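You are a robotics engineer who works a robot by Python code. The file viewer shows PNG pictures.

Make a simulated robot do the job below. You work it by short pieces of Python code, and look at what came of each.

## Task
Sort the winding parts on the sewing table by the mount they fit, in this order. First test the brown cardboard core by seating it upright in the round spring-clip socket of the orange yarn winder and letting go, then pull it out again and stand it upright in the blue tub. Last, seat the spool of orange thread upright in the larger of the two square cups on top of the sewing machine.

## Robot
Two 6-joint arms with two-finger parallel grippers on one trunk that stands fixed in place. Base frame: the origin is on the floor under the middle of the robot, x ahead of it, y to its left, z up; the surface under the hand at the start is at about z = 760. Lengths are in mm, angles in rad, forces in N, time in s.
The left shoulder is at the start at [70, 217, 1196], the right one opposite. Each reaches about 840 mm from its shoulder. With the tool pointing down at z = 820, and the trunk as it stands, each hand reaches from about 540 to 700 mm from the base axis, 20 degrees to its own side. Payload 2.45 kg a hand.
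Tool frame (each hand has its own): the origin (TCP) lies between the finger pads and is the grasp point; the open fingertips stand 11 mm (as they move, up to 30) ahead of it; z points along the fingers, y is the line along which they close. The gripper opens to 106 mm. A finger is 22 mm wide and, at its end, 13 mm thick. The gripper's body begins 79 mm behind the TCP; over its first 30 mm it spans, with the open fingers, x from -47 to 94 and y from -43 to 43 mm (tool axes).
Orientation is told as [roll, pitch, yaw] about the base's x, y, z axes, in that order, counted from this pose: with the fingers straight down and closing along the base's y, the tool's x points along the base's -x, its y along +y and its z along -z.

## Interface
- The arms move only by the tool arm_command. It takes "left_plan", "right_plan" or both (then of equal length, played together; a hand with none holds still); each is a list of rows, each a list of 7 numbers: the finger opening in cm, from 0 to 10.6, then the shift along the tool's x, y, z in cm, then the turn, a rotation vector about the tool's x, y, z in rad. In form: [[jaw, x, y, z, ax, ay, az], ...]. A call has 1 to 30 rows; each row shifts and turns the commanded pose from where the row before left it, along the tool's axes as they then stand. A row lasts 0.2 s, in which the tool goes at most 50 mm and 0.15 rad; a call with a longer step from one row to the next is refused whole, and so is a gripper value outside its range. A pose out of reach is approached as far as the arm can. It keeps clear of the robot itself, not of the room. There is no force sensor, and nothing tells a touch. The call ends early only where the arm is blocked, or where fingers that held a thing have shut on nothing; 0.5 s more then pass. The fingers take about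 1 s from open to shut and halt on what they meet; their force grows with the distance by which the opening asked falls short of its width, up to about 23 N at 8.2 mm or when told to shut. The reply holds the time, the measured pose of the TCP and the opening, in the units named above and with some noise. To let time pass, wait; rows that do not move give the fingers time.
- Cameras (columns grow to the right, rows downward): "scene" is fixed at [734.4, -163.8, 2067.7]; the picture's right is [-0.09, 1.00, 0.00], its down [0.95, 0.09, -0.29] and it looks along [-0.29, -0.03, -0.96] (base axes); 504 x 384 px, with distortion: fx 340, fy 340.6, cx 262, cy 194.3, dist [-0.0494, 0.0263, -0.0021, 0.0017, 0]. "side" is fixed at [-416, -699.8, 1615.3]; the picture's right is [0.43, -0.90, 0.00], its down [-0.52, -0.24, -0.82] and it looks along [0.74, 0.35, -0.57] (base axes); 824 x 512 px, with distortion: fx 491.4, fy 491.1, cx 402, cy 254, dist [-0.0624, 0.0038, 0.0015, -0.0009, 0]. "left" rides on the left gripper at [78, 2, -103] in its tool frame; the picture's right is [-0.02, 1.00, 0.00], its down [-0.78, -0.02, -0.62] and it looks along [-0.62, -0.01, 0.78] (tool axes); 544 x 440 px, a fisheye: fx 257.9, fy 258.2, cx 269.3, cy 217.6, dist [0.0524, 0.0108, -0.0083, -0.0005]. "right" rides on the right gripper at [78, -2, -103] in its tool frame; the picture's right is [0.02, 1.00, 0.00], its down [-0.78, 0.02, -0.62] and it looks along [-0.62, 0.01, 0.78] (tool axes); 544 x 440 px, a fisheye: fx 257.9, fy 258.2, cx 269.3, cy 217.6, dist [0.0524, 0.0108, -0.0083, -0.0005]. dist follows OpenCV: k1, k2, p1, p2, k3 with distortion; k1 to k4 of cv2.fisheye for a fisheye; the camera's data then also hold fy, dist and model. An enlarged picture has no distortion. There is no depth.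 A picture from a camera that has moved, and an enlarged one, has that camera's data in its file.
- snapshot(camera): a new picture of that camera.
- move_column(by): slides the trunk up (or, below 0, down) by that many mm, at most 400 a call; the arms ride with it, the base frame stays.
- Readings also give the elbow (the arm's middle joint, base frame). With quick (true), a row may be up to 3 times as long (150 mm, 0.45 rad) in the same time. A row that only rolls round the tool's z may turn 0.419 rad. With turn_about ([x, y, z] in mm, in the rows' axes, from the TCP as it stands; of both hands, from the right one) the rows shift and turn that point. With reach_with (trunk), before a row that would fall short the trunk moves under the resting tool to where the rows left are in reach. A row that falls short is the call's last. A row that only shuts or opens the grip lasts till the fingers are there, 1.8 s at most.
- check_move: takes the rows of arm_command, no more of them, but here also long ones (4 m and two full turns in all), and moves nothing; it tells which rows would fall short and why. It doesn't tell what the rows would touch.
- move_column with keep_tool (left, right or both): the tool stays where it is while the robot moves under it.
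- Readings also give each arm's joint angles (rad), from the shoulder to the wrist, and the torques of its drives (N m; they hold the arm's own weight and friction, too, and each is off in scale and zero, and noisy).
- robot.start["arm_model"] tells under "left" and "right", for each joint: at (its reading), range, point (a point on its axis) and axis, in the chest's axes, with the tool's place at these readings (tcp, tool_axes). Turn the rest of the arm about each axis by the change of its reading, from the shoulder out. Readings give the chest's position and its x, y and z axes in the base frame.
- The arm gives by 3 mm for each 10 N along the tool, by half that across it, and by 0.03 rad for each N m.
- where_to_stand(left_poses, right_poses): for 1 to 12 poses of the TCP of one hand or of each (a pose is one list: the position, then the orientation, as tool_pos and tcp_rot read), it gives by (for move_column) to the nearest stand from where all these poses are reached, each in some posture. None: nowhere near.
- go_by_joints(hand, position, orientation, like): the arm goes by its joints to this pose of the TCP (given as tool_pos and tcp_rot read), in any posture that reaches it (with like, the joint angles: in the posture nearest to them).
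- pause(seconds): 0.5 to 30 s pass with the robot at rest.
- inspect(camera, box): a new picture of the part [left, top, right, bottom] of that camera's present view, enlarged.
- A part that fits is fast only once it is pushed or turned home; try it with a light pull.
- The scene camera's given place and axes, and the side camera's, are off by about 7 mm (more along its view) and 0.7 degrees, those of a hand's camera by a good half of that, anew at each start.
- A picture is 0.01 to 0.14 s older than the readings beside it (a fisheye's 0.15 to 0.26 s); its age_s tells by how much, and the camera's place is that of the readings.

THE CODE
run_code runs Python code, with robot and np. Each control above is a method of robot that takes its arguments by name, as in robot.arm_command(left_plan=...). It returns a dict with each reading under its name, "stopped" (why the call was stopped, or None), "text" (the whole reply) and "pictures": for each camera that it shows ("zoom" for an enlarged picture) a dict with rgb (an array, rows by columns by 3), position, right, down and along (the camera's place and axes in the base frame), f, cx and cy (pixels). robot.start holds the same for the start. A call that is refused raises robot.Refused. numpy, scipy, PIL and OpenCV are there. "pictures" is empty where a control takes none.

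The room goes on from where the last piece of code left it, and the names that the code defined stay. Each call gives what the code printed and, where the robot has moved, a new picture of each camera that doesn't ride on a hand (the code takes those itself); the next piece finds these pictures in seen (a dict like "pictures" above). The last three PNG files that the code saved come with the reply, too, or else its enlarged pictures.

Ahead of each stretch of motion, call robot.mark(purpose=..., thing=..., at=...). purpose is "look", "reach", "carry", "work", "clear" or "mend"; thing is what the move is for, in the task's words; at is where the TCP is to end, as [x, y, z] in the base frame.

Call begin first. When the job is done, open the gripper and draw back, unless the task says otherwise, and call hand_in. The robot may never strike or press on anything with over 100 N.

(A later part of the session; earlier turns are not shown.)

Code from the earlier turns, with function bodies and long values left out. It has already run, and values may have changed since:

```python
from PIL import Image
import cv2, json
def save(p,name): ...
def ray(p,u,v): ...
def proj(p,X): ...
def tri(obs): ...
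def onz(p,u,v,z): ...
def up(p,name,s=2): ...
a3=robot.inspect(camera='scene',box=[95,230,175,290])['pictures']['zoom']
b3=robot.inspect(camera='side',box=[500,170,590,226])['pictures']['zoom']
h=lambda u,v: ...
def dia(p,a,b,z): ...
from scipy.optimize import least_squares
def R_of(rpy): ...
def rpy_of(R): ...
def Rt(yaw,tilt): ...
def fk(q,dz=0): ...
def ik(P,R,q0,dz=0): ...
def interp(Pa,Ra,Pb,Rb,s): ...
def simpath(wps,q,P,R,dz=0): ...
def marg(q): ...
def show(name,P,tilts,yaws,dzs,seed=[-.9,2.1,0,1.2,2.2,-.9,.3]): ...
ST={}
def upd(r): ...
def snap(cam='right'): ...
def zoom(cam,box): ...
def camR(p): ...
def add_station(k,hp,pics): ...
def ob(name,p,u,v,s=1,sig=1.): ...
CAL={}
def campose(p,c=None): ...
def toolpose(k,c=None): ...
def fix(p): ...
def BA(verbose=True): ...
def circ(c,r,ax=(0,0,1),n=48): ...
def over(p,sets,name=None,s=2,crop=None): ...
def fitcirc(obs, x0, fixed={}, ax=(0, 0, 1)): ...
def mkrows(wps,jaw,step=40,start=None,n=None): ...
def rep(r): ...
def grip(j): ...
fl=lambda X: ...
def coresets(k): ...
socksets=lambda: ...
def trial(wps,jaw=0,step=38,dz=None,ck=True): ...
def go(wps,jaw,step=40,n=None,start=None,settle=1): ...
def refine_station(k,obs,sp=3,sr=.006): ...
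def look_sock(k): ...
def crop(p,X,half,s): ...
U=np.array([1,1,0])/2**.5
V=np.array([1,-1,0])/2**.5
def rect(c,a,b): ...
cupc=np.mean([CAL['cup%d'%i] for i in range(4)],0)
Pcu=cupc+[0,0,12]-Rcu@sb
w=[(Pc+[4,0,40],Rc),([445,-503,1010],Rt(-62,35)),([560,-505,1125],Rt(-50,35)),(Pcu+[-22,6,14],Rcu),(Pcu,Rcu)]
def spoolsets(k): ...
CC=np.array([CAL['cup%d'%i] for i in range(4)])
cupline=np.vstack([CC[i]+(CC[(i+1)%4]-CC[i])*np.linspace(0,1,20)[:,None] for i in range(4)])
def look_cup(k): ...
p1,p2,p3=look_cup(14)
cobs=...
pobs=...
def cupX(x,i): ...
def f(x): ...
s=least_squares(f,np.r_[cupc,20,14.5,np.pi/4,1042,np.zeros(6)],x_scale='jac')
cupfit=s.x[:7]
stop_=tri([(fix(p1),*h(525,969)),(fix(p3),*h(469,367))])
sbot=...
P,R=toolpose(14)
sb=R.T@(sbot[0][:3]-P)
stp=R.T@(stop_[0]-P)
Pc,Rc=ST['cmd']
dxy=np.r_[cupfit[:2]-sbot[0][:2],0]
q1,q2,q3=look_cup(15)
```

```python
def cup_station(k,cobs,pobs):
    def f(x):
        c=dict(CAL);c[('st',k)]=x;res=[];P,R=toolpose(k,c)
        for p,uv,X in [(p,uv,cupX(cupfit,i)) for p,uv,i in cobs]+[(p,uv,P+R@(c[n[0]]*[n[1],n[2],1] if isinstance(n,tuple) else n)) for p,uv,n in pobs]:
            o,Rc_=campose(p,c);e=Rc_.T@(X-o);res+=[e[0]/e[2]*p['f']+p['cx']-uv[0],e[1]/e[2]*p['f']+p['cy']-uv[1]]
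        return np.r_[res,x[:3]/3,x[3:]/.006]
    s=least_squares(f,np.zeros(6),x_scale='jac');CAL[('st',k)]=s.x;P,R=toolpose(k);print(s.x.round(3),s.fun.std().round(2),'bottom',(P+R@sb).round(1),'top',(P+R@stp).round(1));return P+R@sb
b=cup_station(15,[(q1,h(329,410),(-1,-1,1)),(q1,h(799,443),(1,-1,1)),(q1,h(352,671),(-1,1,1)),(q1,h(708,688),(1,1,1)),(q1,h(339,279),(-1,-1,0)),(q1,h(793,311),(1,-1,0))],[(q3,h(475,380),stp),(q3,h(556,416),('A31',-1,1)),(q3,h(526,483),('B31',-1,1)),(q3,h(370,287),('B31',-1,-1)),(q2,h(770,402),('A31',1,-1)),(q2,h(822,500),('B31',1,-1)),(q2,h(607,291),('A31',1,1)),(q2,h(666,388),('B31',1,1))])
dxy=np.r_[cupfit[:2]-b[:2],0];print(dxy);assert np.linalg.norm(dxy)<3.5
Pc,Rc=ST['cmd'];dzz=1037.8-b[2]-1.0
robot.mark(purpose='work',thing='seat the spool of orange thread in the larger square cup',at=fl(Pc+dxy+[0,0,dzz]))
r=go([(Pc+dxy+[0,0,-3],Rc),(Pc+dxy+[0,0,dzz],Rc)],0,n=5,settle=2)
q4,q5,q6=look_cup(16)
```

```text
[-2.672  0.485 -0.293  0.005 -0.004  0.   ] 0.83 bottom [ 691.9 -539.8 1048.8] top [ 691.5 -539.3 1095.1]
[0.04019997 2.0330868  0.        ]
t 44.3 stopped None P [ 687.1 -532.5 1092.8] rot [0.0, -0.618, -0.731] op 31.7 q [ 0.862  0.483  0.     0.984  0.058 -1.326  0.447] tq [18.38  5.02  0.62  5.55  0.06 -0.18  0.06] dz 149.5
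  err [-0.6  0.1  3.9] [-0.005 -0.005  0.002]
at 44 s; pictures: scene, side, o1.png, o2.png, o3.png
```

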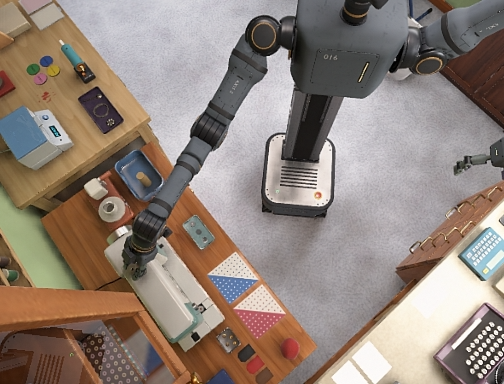

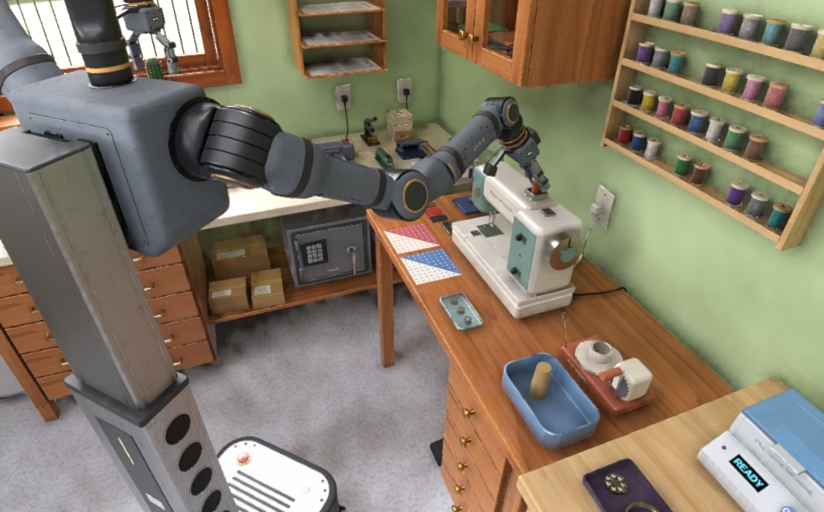

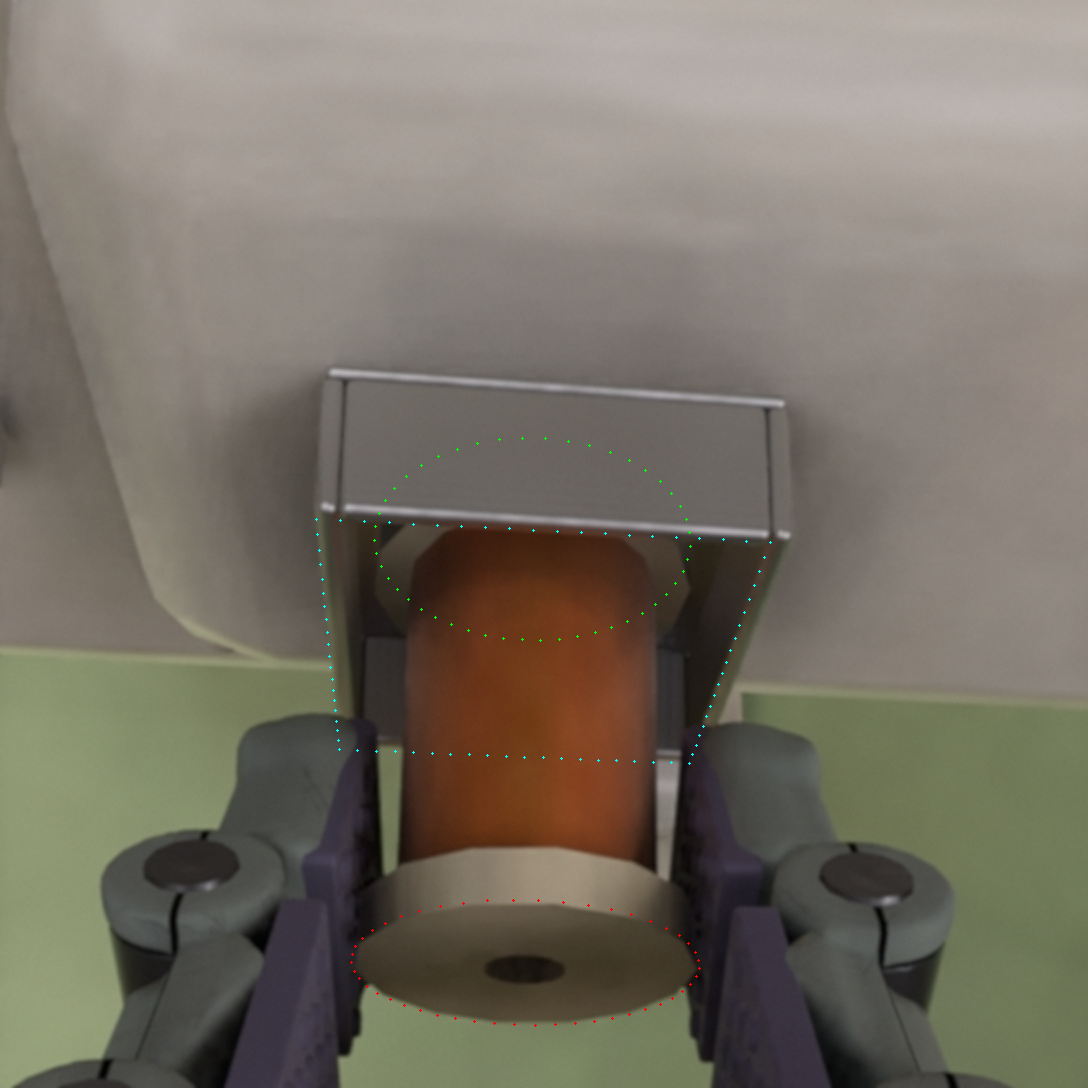

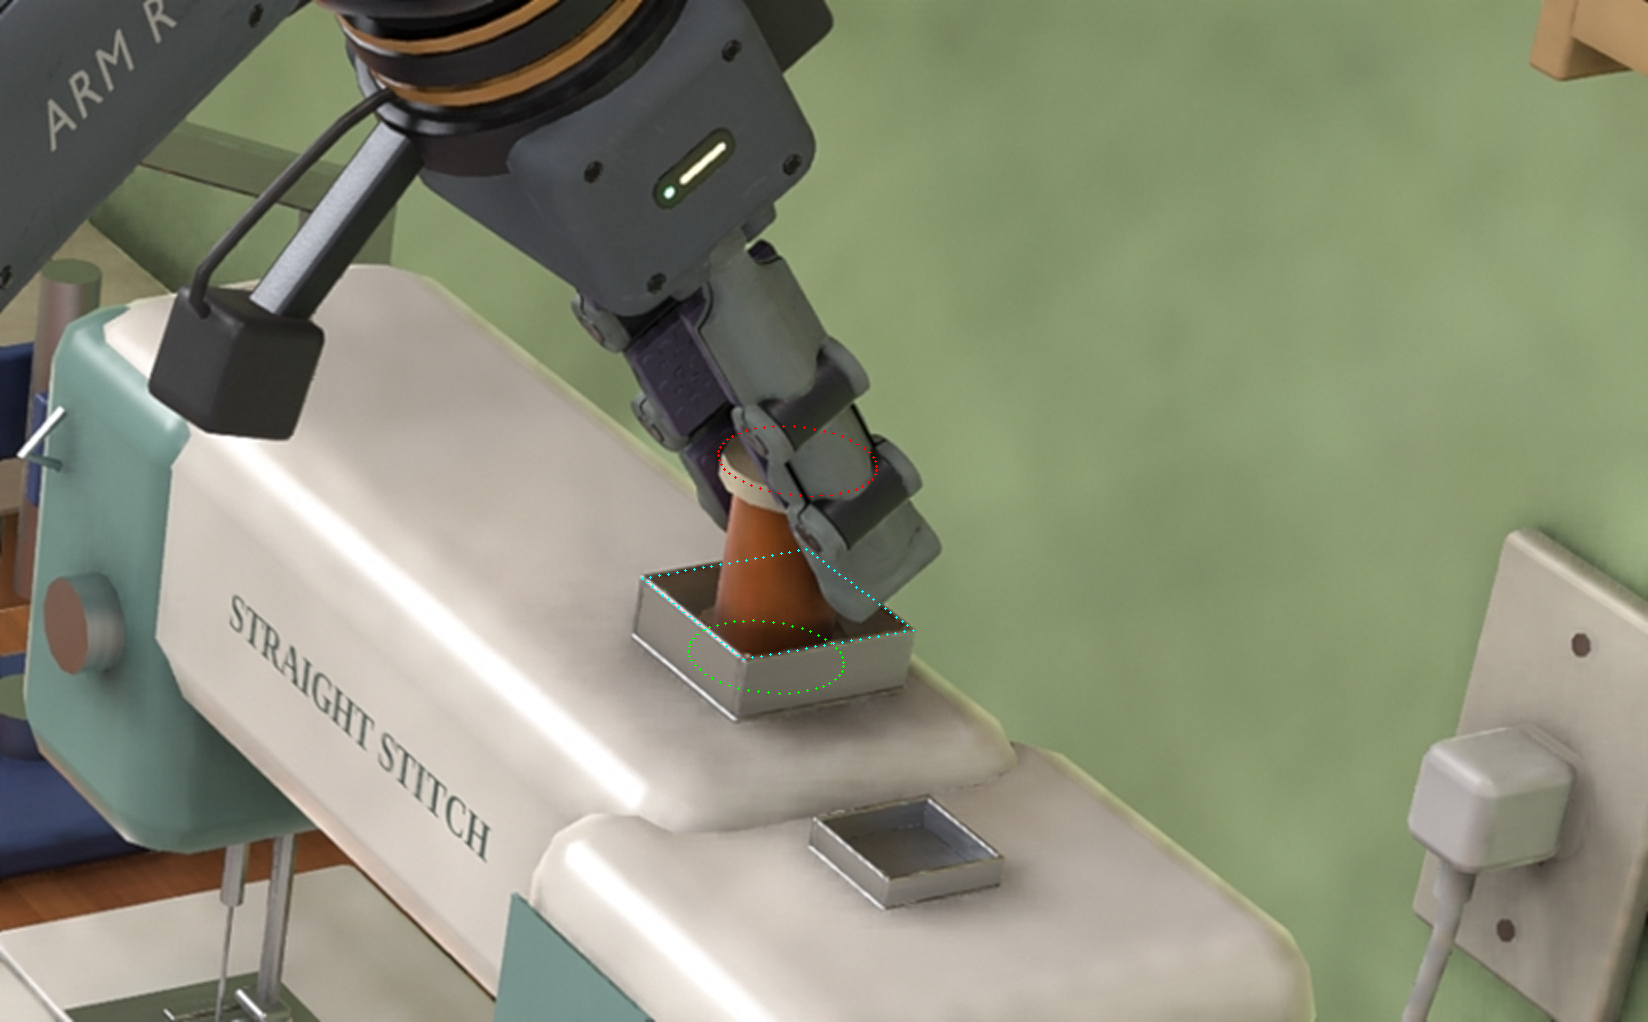

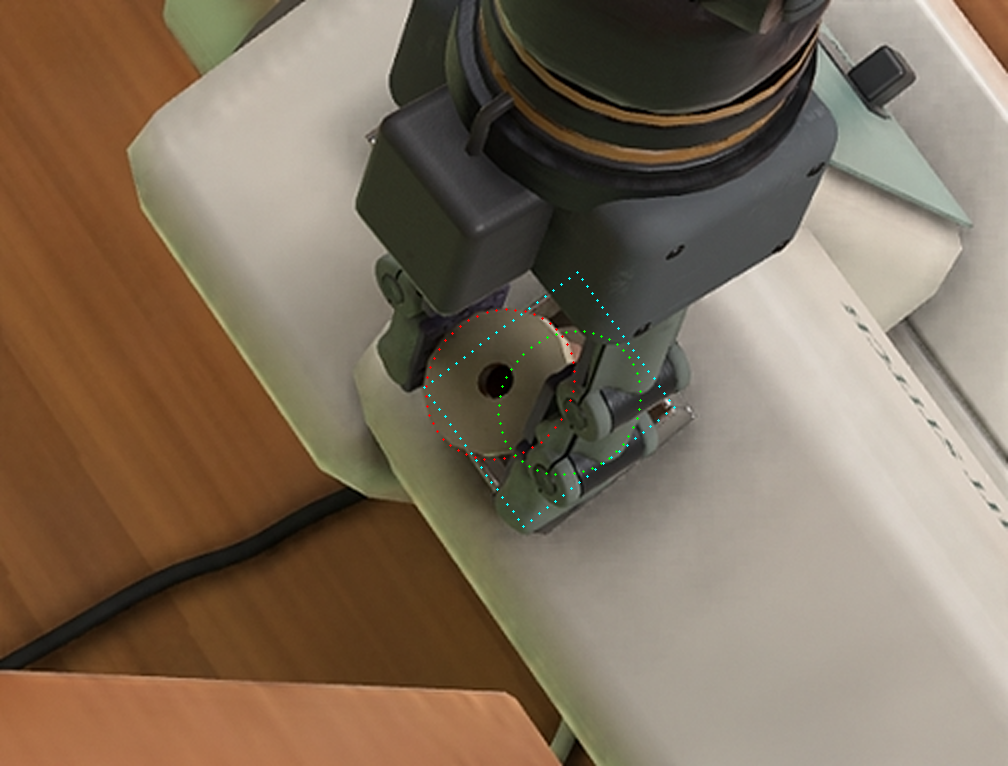

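```python
b=cup_station(16,[(q4,h(316,507),(-1,-1,1)),(q4,h(792,537),(1,-1,1)),(q4,h(326,370),(-1,-1,0)),(q4,h(786,400),(1,-1,0))],[(q6,h(496,380),stp),(q6,h(576,415),('A31',-1,1)),(q6,h(546,481),('B31',-1,1)),(q6,h(391,286),('B31',-1,-1)),(q5,h(755,443),('A31',1,-1)),(q5,h(808,540),('B31',1,-1)),(q5,h(591,328),('A31',1,1)),(q5,h(651,425),('B31',1,1))])
print('off',(b-cupfit[:3])@U,(b-cupfit[:3])@V)
def onplane(p,uv,n,d0):
    o,d=ray(fix(p),*uv);X=o+d*(d0-(o-cupfit[:3])@n)/(d@n);return np.round([(X-cupfit[:3])@U,(X-cupfit[:3])@V,X[2]],2)
print('wall inner',onplane(q4,h(339,505),V,-20.6),onplane(q4,h(773,535),V,-20.6))
for p,uv in ((q4,h(367,637)),(q4,h(684,652)),(p1,h(368,481)),(b3,(351,195)),(p2,h(797,605))): print('floor',onplane(p,uv,V,18.8))
print('pin top front, base front, back',onplane(p1,h(531,366),V,-2.4),onplane(p1,h(531,352),V,-2.4),onplane(p1,h(531,402),V,2.4),onplane(p1,h(507,382),V,0),onplane(p1,h(555,382),V,0))
Image.fromarray(cv2.resize(p1['rgb'][150:260,160:380],None,fx=6,fy=6,interpolation=cv2.INTER_CUBIC)).save('o1.png')
Image.fromarray(cv2.resize(np.clip(b3['rgb'][140:300,210:450]*1.6,0,255).astype(np.uint8),None,fx=5,fy=5,interpolation=cv2.INTER_CUBIC)).save('o2.png')
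```

```text
[-2.246  0.093  0.125  0.004 -0.003  0.003] 0.89 bottom [ 691.4 -538.5 1040.2] top [ 690.6 -537.9 1086.5]
off -0.88673181341428 0.046051624012648666
wall inner [ -18.86  -20.6  1051.69] [  19.13  -20.6  1052.2 ]
floor [ -18.65   18.8  1039.59]
floor [  18.15   18.8  1039.42]
floor [ -18.53   18.8  1039.57]
floor [  17.6    18.8  1039.48]
floor [  18.06   18.8  1039.27]
pin top front, base front, back [  -0.17   -2.4  1040.29] [  -0.2    -2.4  1038.44] [   0.19    2.4  1040.77] [  -2.63    0.   1040.45] [   2.65    0.   1040.01]
at 44 s; pictures: o1.png, o2.png
```

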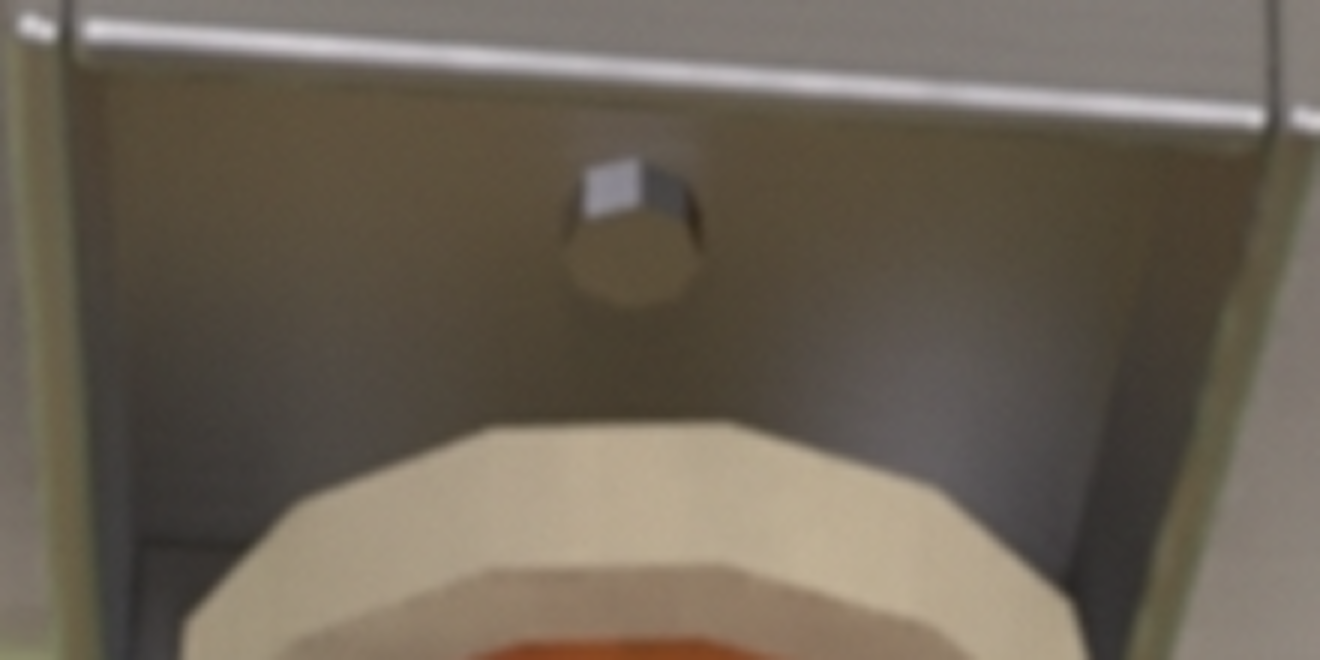

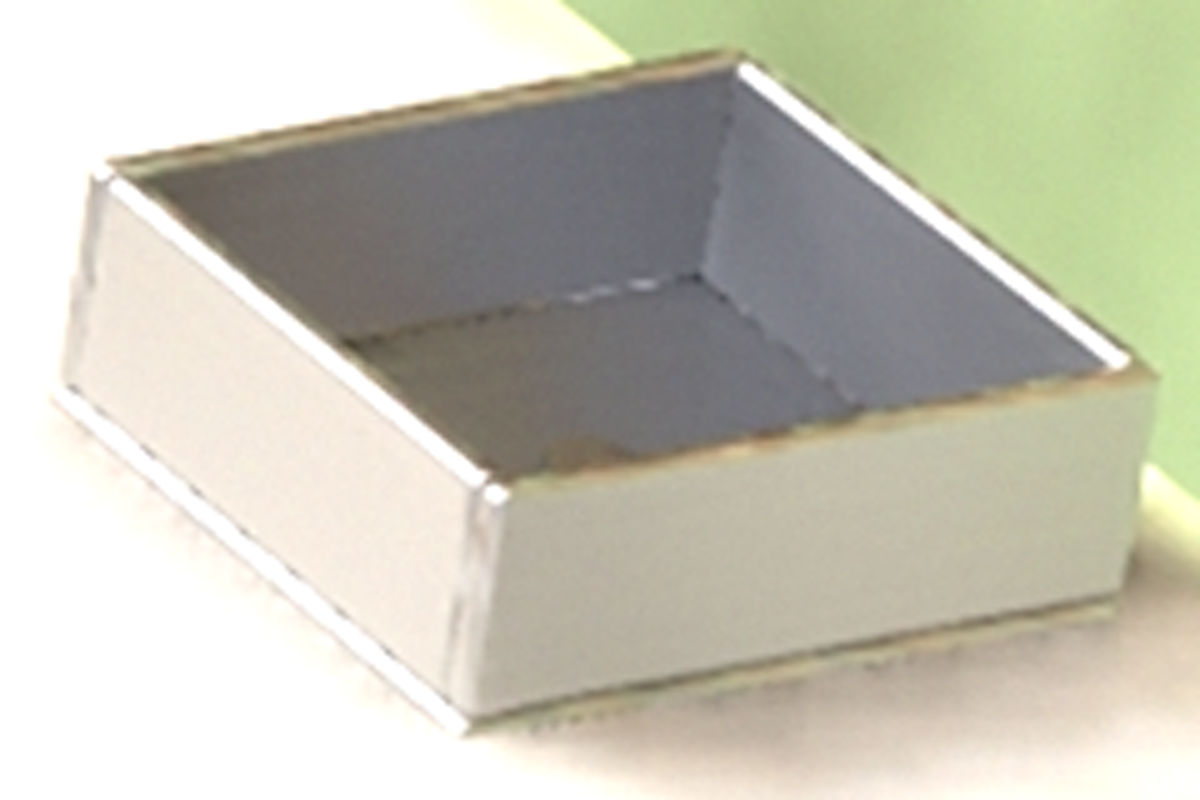

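```python
Pc,Rc=ST['cmd']
robot.mark(purpose='clear',thing='spool of orange thread in the larger square cup',at=fl(Pc+[0,0,2.5]))
rows,poses=mkrows([(Pc+[0,0,2.5],Rc)],0,n=1,start=ST['cmd'])
r=robot.arm_command(right_plan=rows+[[6.0,0,0,0,0,0,0]]);rep(r);ST['cmd']=poses[-1]
t1=zoom('right',[185,85,355,225]);t2=zoom('side',[470,140,610,227]);t3=zoom('scene',[95,240,171,298]);add_station(17,t1,[t2,t3])
up(t1,'o1.png');Image.fromarray(cv2.resize(t2['rgb'][190:370,300:480],None,fx=6,fy=6,interpolation=cv2.INTER_CUBIC)).save('o2.png');up(t3,'o3.png')
```

```text
t 45.3 stopped None P [ 687.3 -532.8 1092.4] rot [0.002, -0.616, -0.729] op 59.9 q [ 0.864  0.483  0.     0.981  0.059 -1.328  0.445] tq [23.76  6.75  0.66  6.78 -0.46  0.53  0.  ] dz 149.4
at 45 s; pictures: scene, side, o1.png, o2.png, o3.png
```

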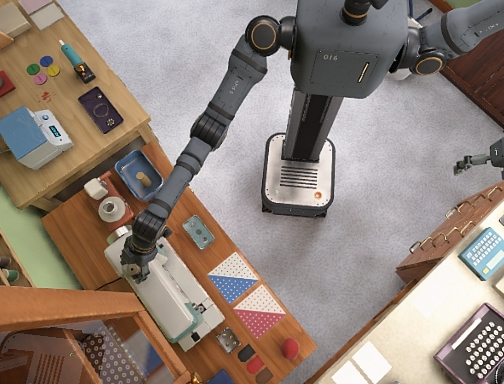

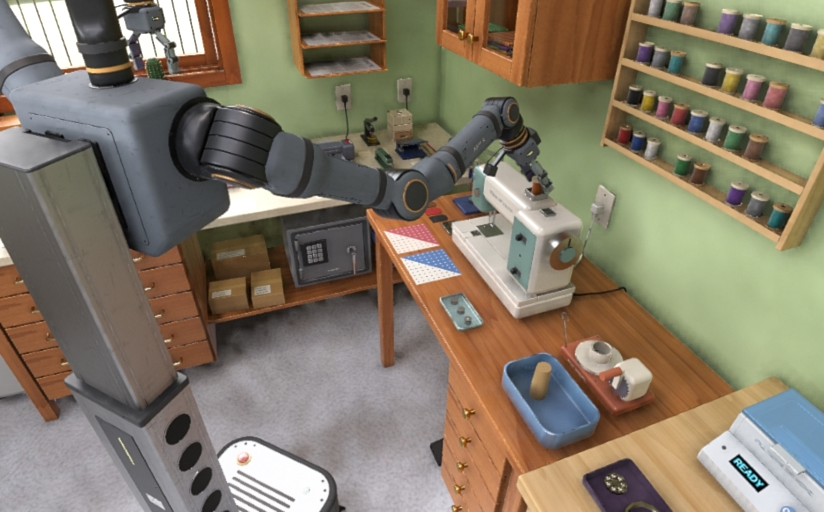

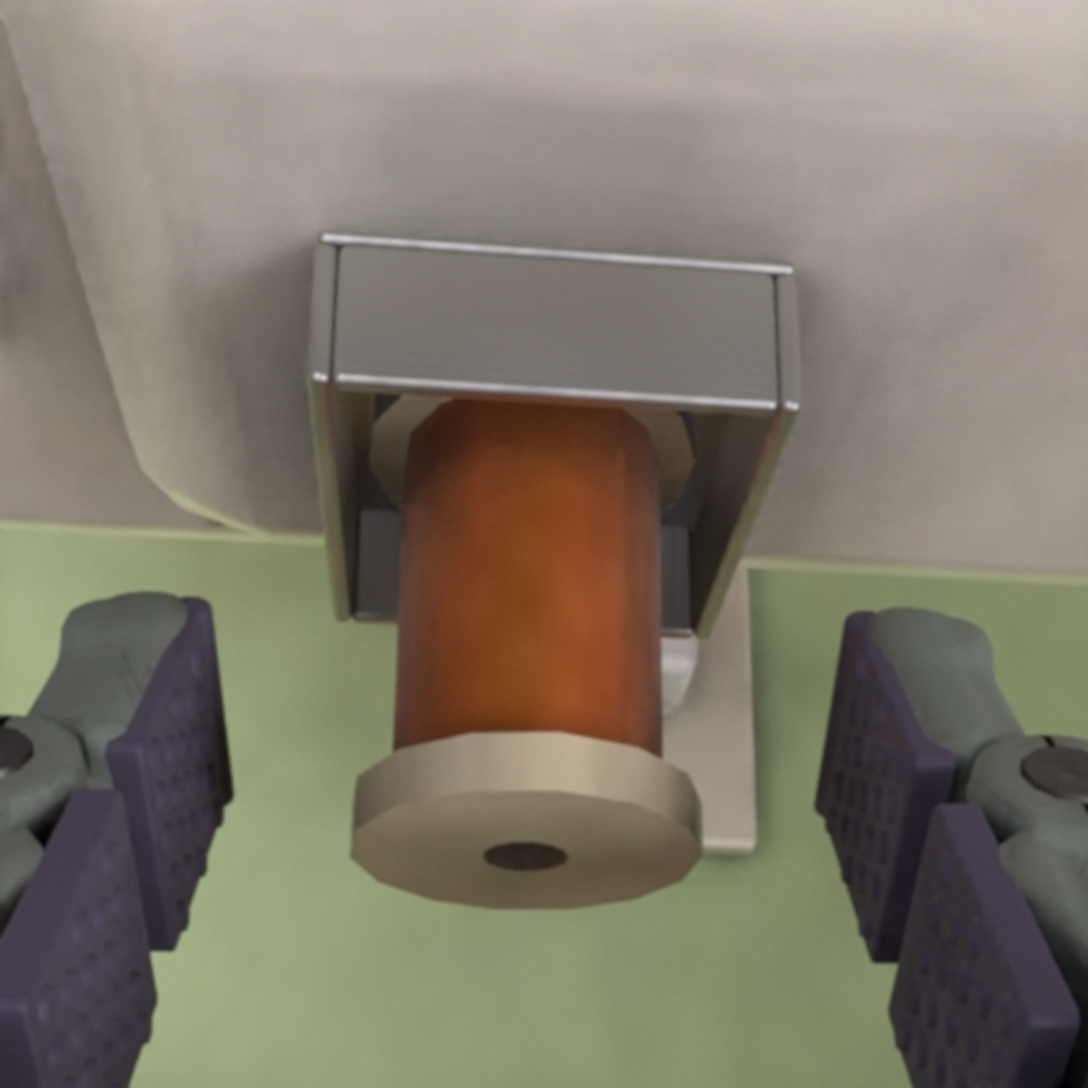

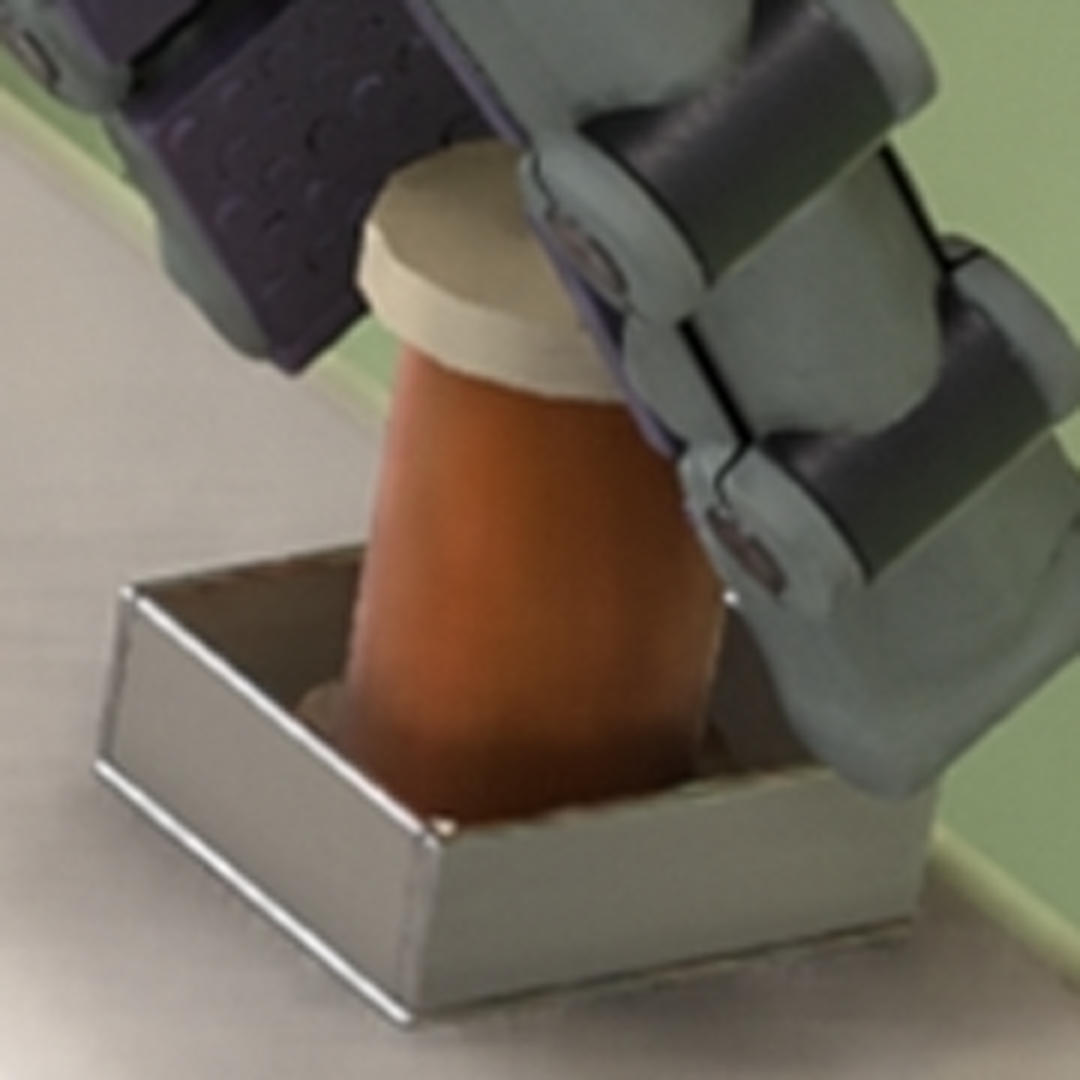

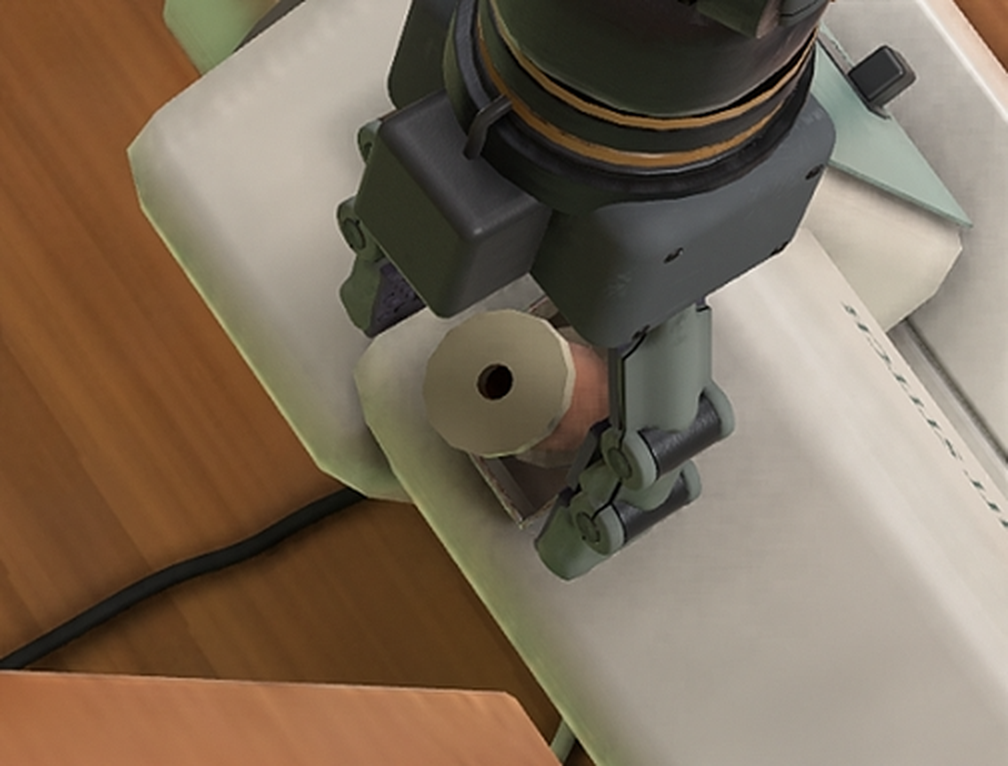

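```python
cup_station(17,[(t1,h(308,376),(-1,-1,1)),(t1,h(801,408),(1,-1,1)),(t1,h(318,234),(-1,-1,0)),(t1,h(795,266),(1,-1,0)),(t1,h(336,621),(-1,1,1)),(t1,h(709,639),(1,1,1))],[(t3,h(620,462),('A60',-1,1)),(t3,h(589,526),('B60',-1,1)),(t3,h(353,235),('B60',-1,-1))])
topf=tri([(fix(t1),*h(525,856)),(fix(t3),*h(495,382))]);print('top',topf)
low=fitcirc([(t1,[(400,397),(373,424),(368,462),(390,499),(676,413),(694,458),(687,486),(668,506)],2),(t3,[(520,459),(545,467),(570,466)],2),(t2,[(300+298/6,190+706/6),(300+320/6,190+686/6)],1)],[692,-538,1045,16.2],{3:16.2});print('lower flange top',low)
a=topf[0]-low[0][:3];lean=np.degrees(np.arctan2(np.hypot(a[0],a[1]),a[2]));print('lean',lean)
if lean<2.5:
    Pc,Rc=ST['cmd']
    Pend=Pc+[-105,75,95]
    robot.mark(purpose='clear',thing='spool of orange thread in the larger square cup',at=fl(Pend))
    r=go([(Pc-Rc[:,2]*45,Rc),(Pend,Rc)],lambda s:6.0 if s<.2 else 10.6,35,settle=0)
    v1=zoom('side',[490,160,590,222]);save(v1,'o1.png')
    v2=zoom('side',[450,290,680,460]);save(v2,'o2.png')
    v3=zoom('scene',[60,135,270,295]);up(v3,'o3.png')
```

```text
[-2.126 -0.413 -1.771 -0.009  0.001  0.001] 0.95 bottom [ 692.3 -539.1 1038.5] top [ 691.4 -539.1 1084.8]
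top (array([ 690.9, -538.2, 1086.1]), [0.3, 0.3])
lower flange top (array([ 690.9, -538.1, 1045.3,   16.2]), np.float64(0.16))
lean 0.14043055093734544
t 47.4 stopped None P [ 581.5 -459.1 1185.2] rot [-0.002, -0.619, -0.73] op 105.7 q [ 0.599  0.625  0.     1.751  0.234 -1.847  0.628] tq [18.54  7.67  0.67  4.97 -0.46  0.37 -0.01] dz 149.4
  err [-1.2 -1.5 -1.2] [-0.007 -0.005  0.002]
at 47 s; pictures: scene, side, o1.png, o2.png, o3.png
```

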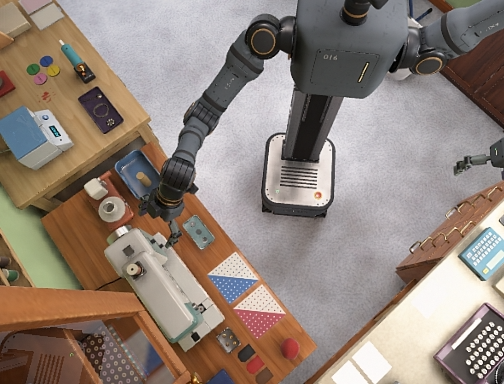

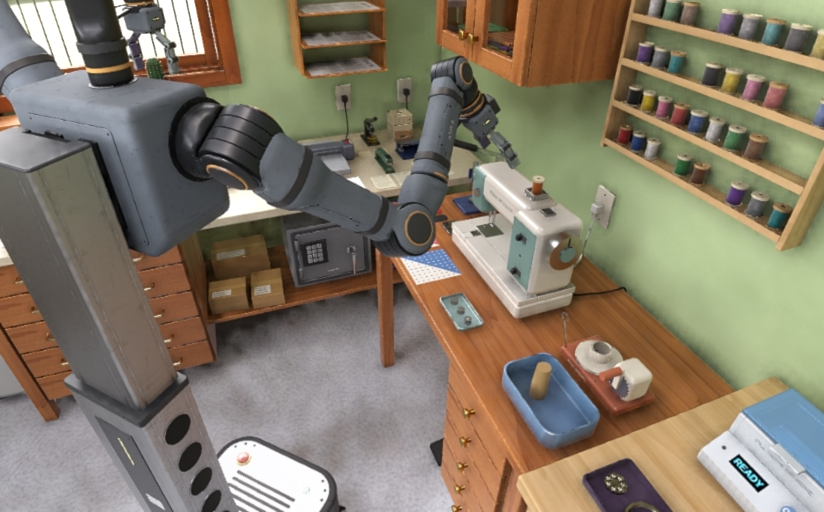

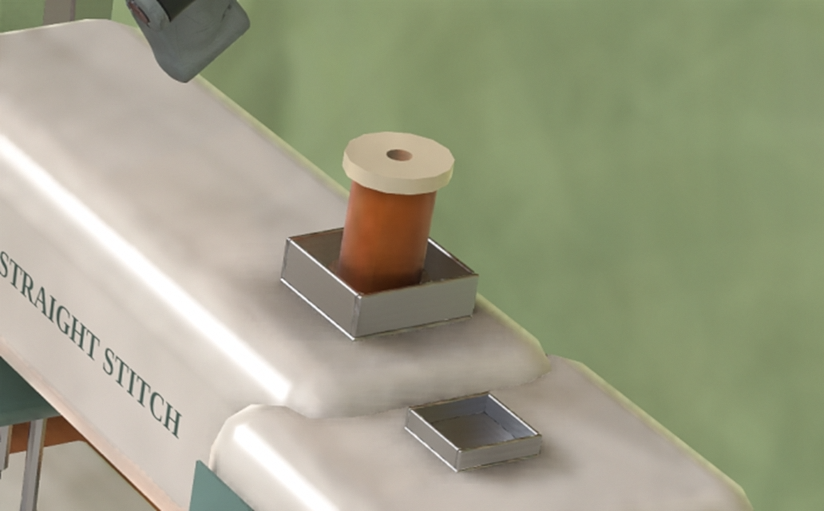

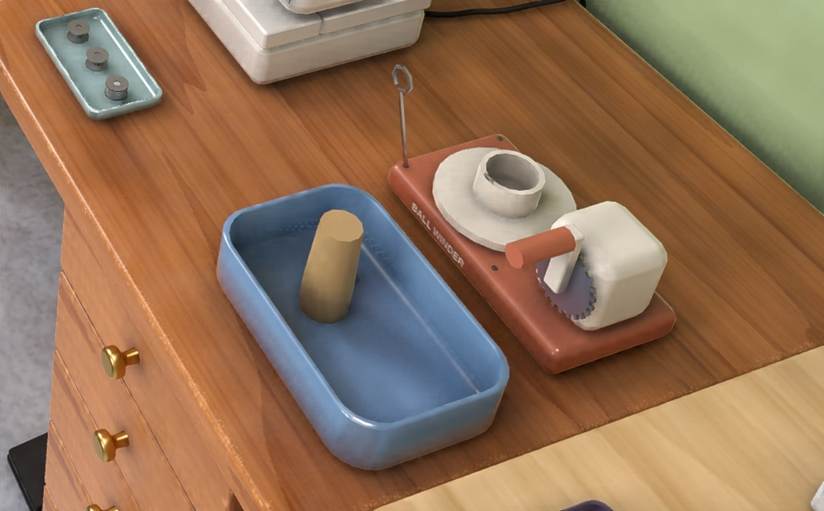

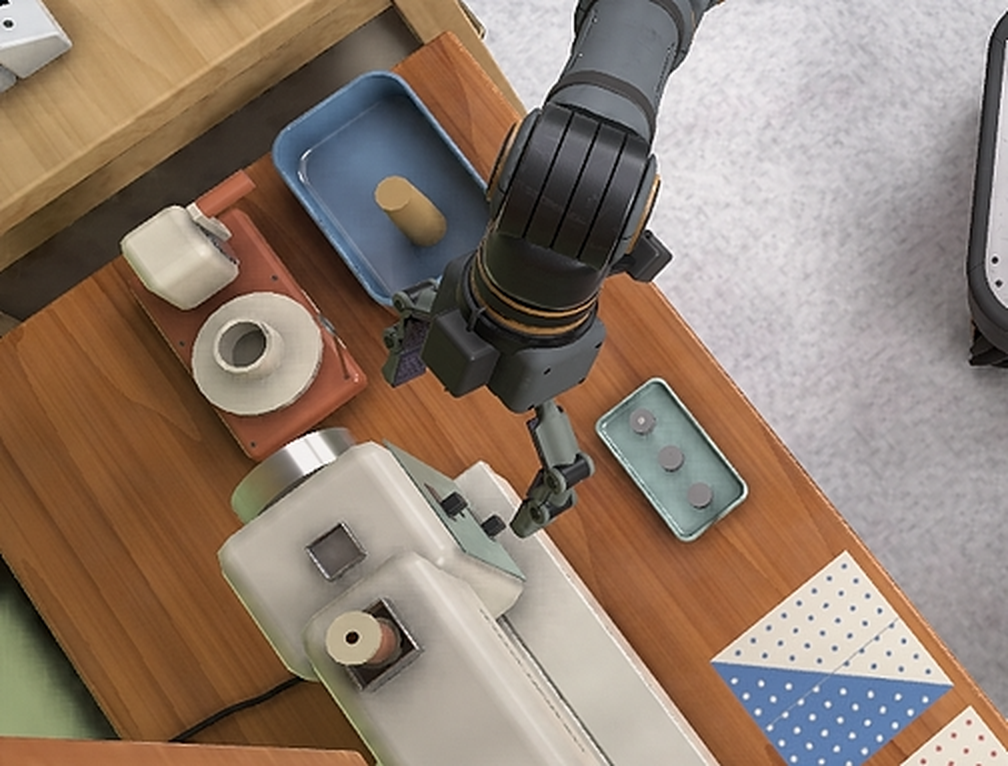

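Request:
hand_in()

```text
Handed in.
```

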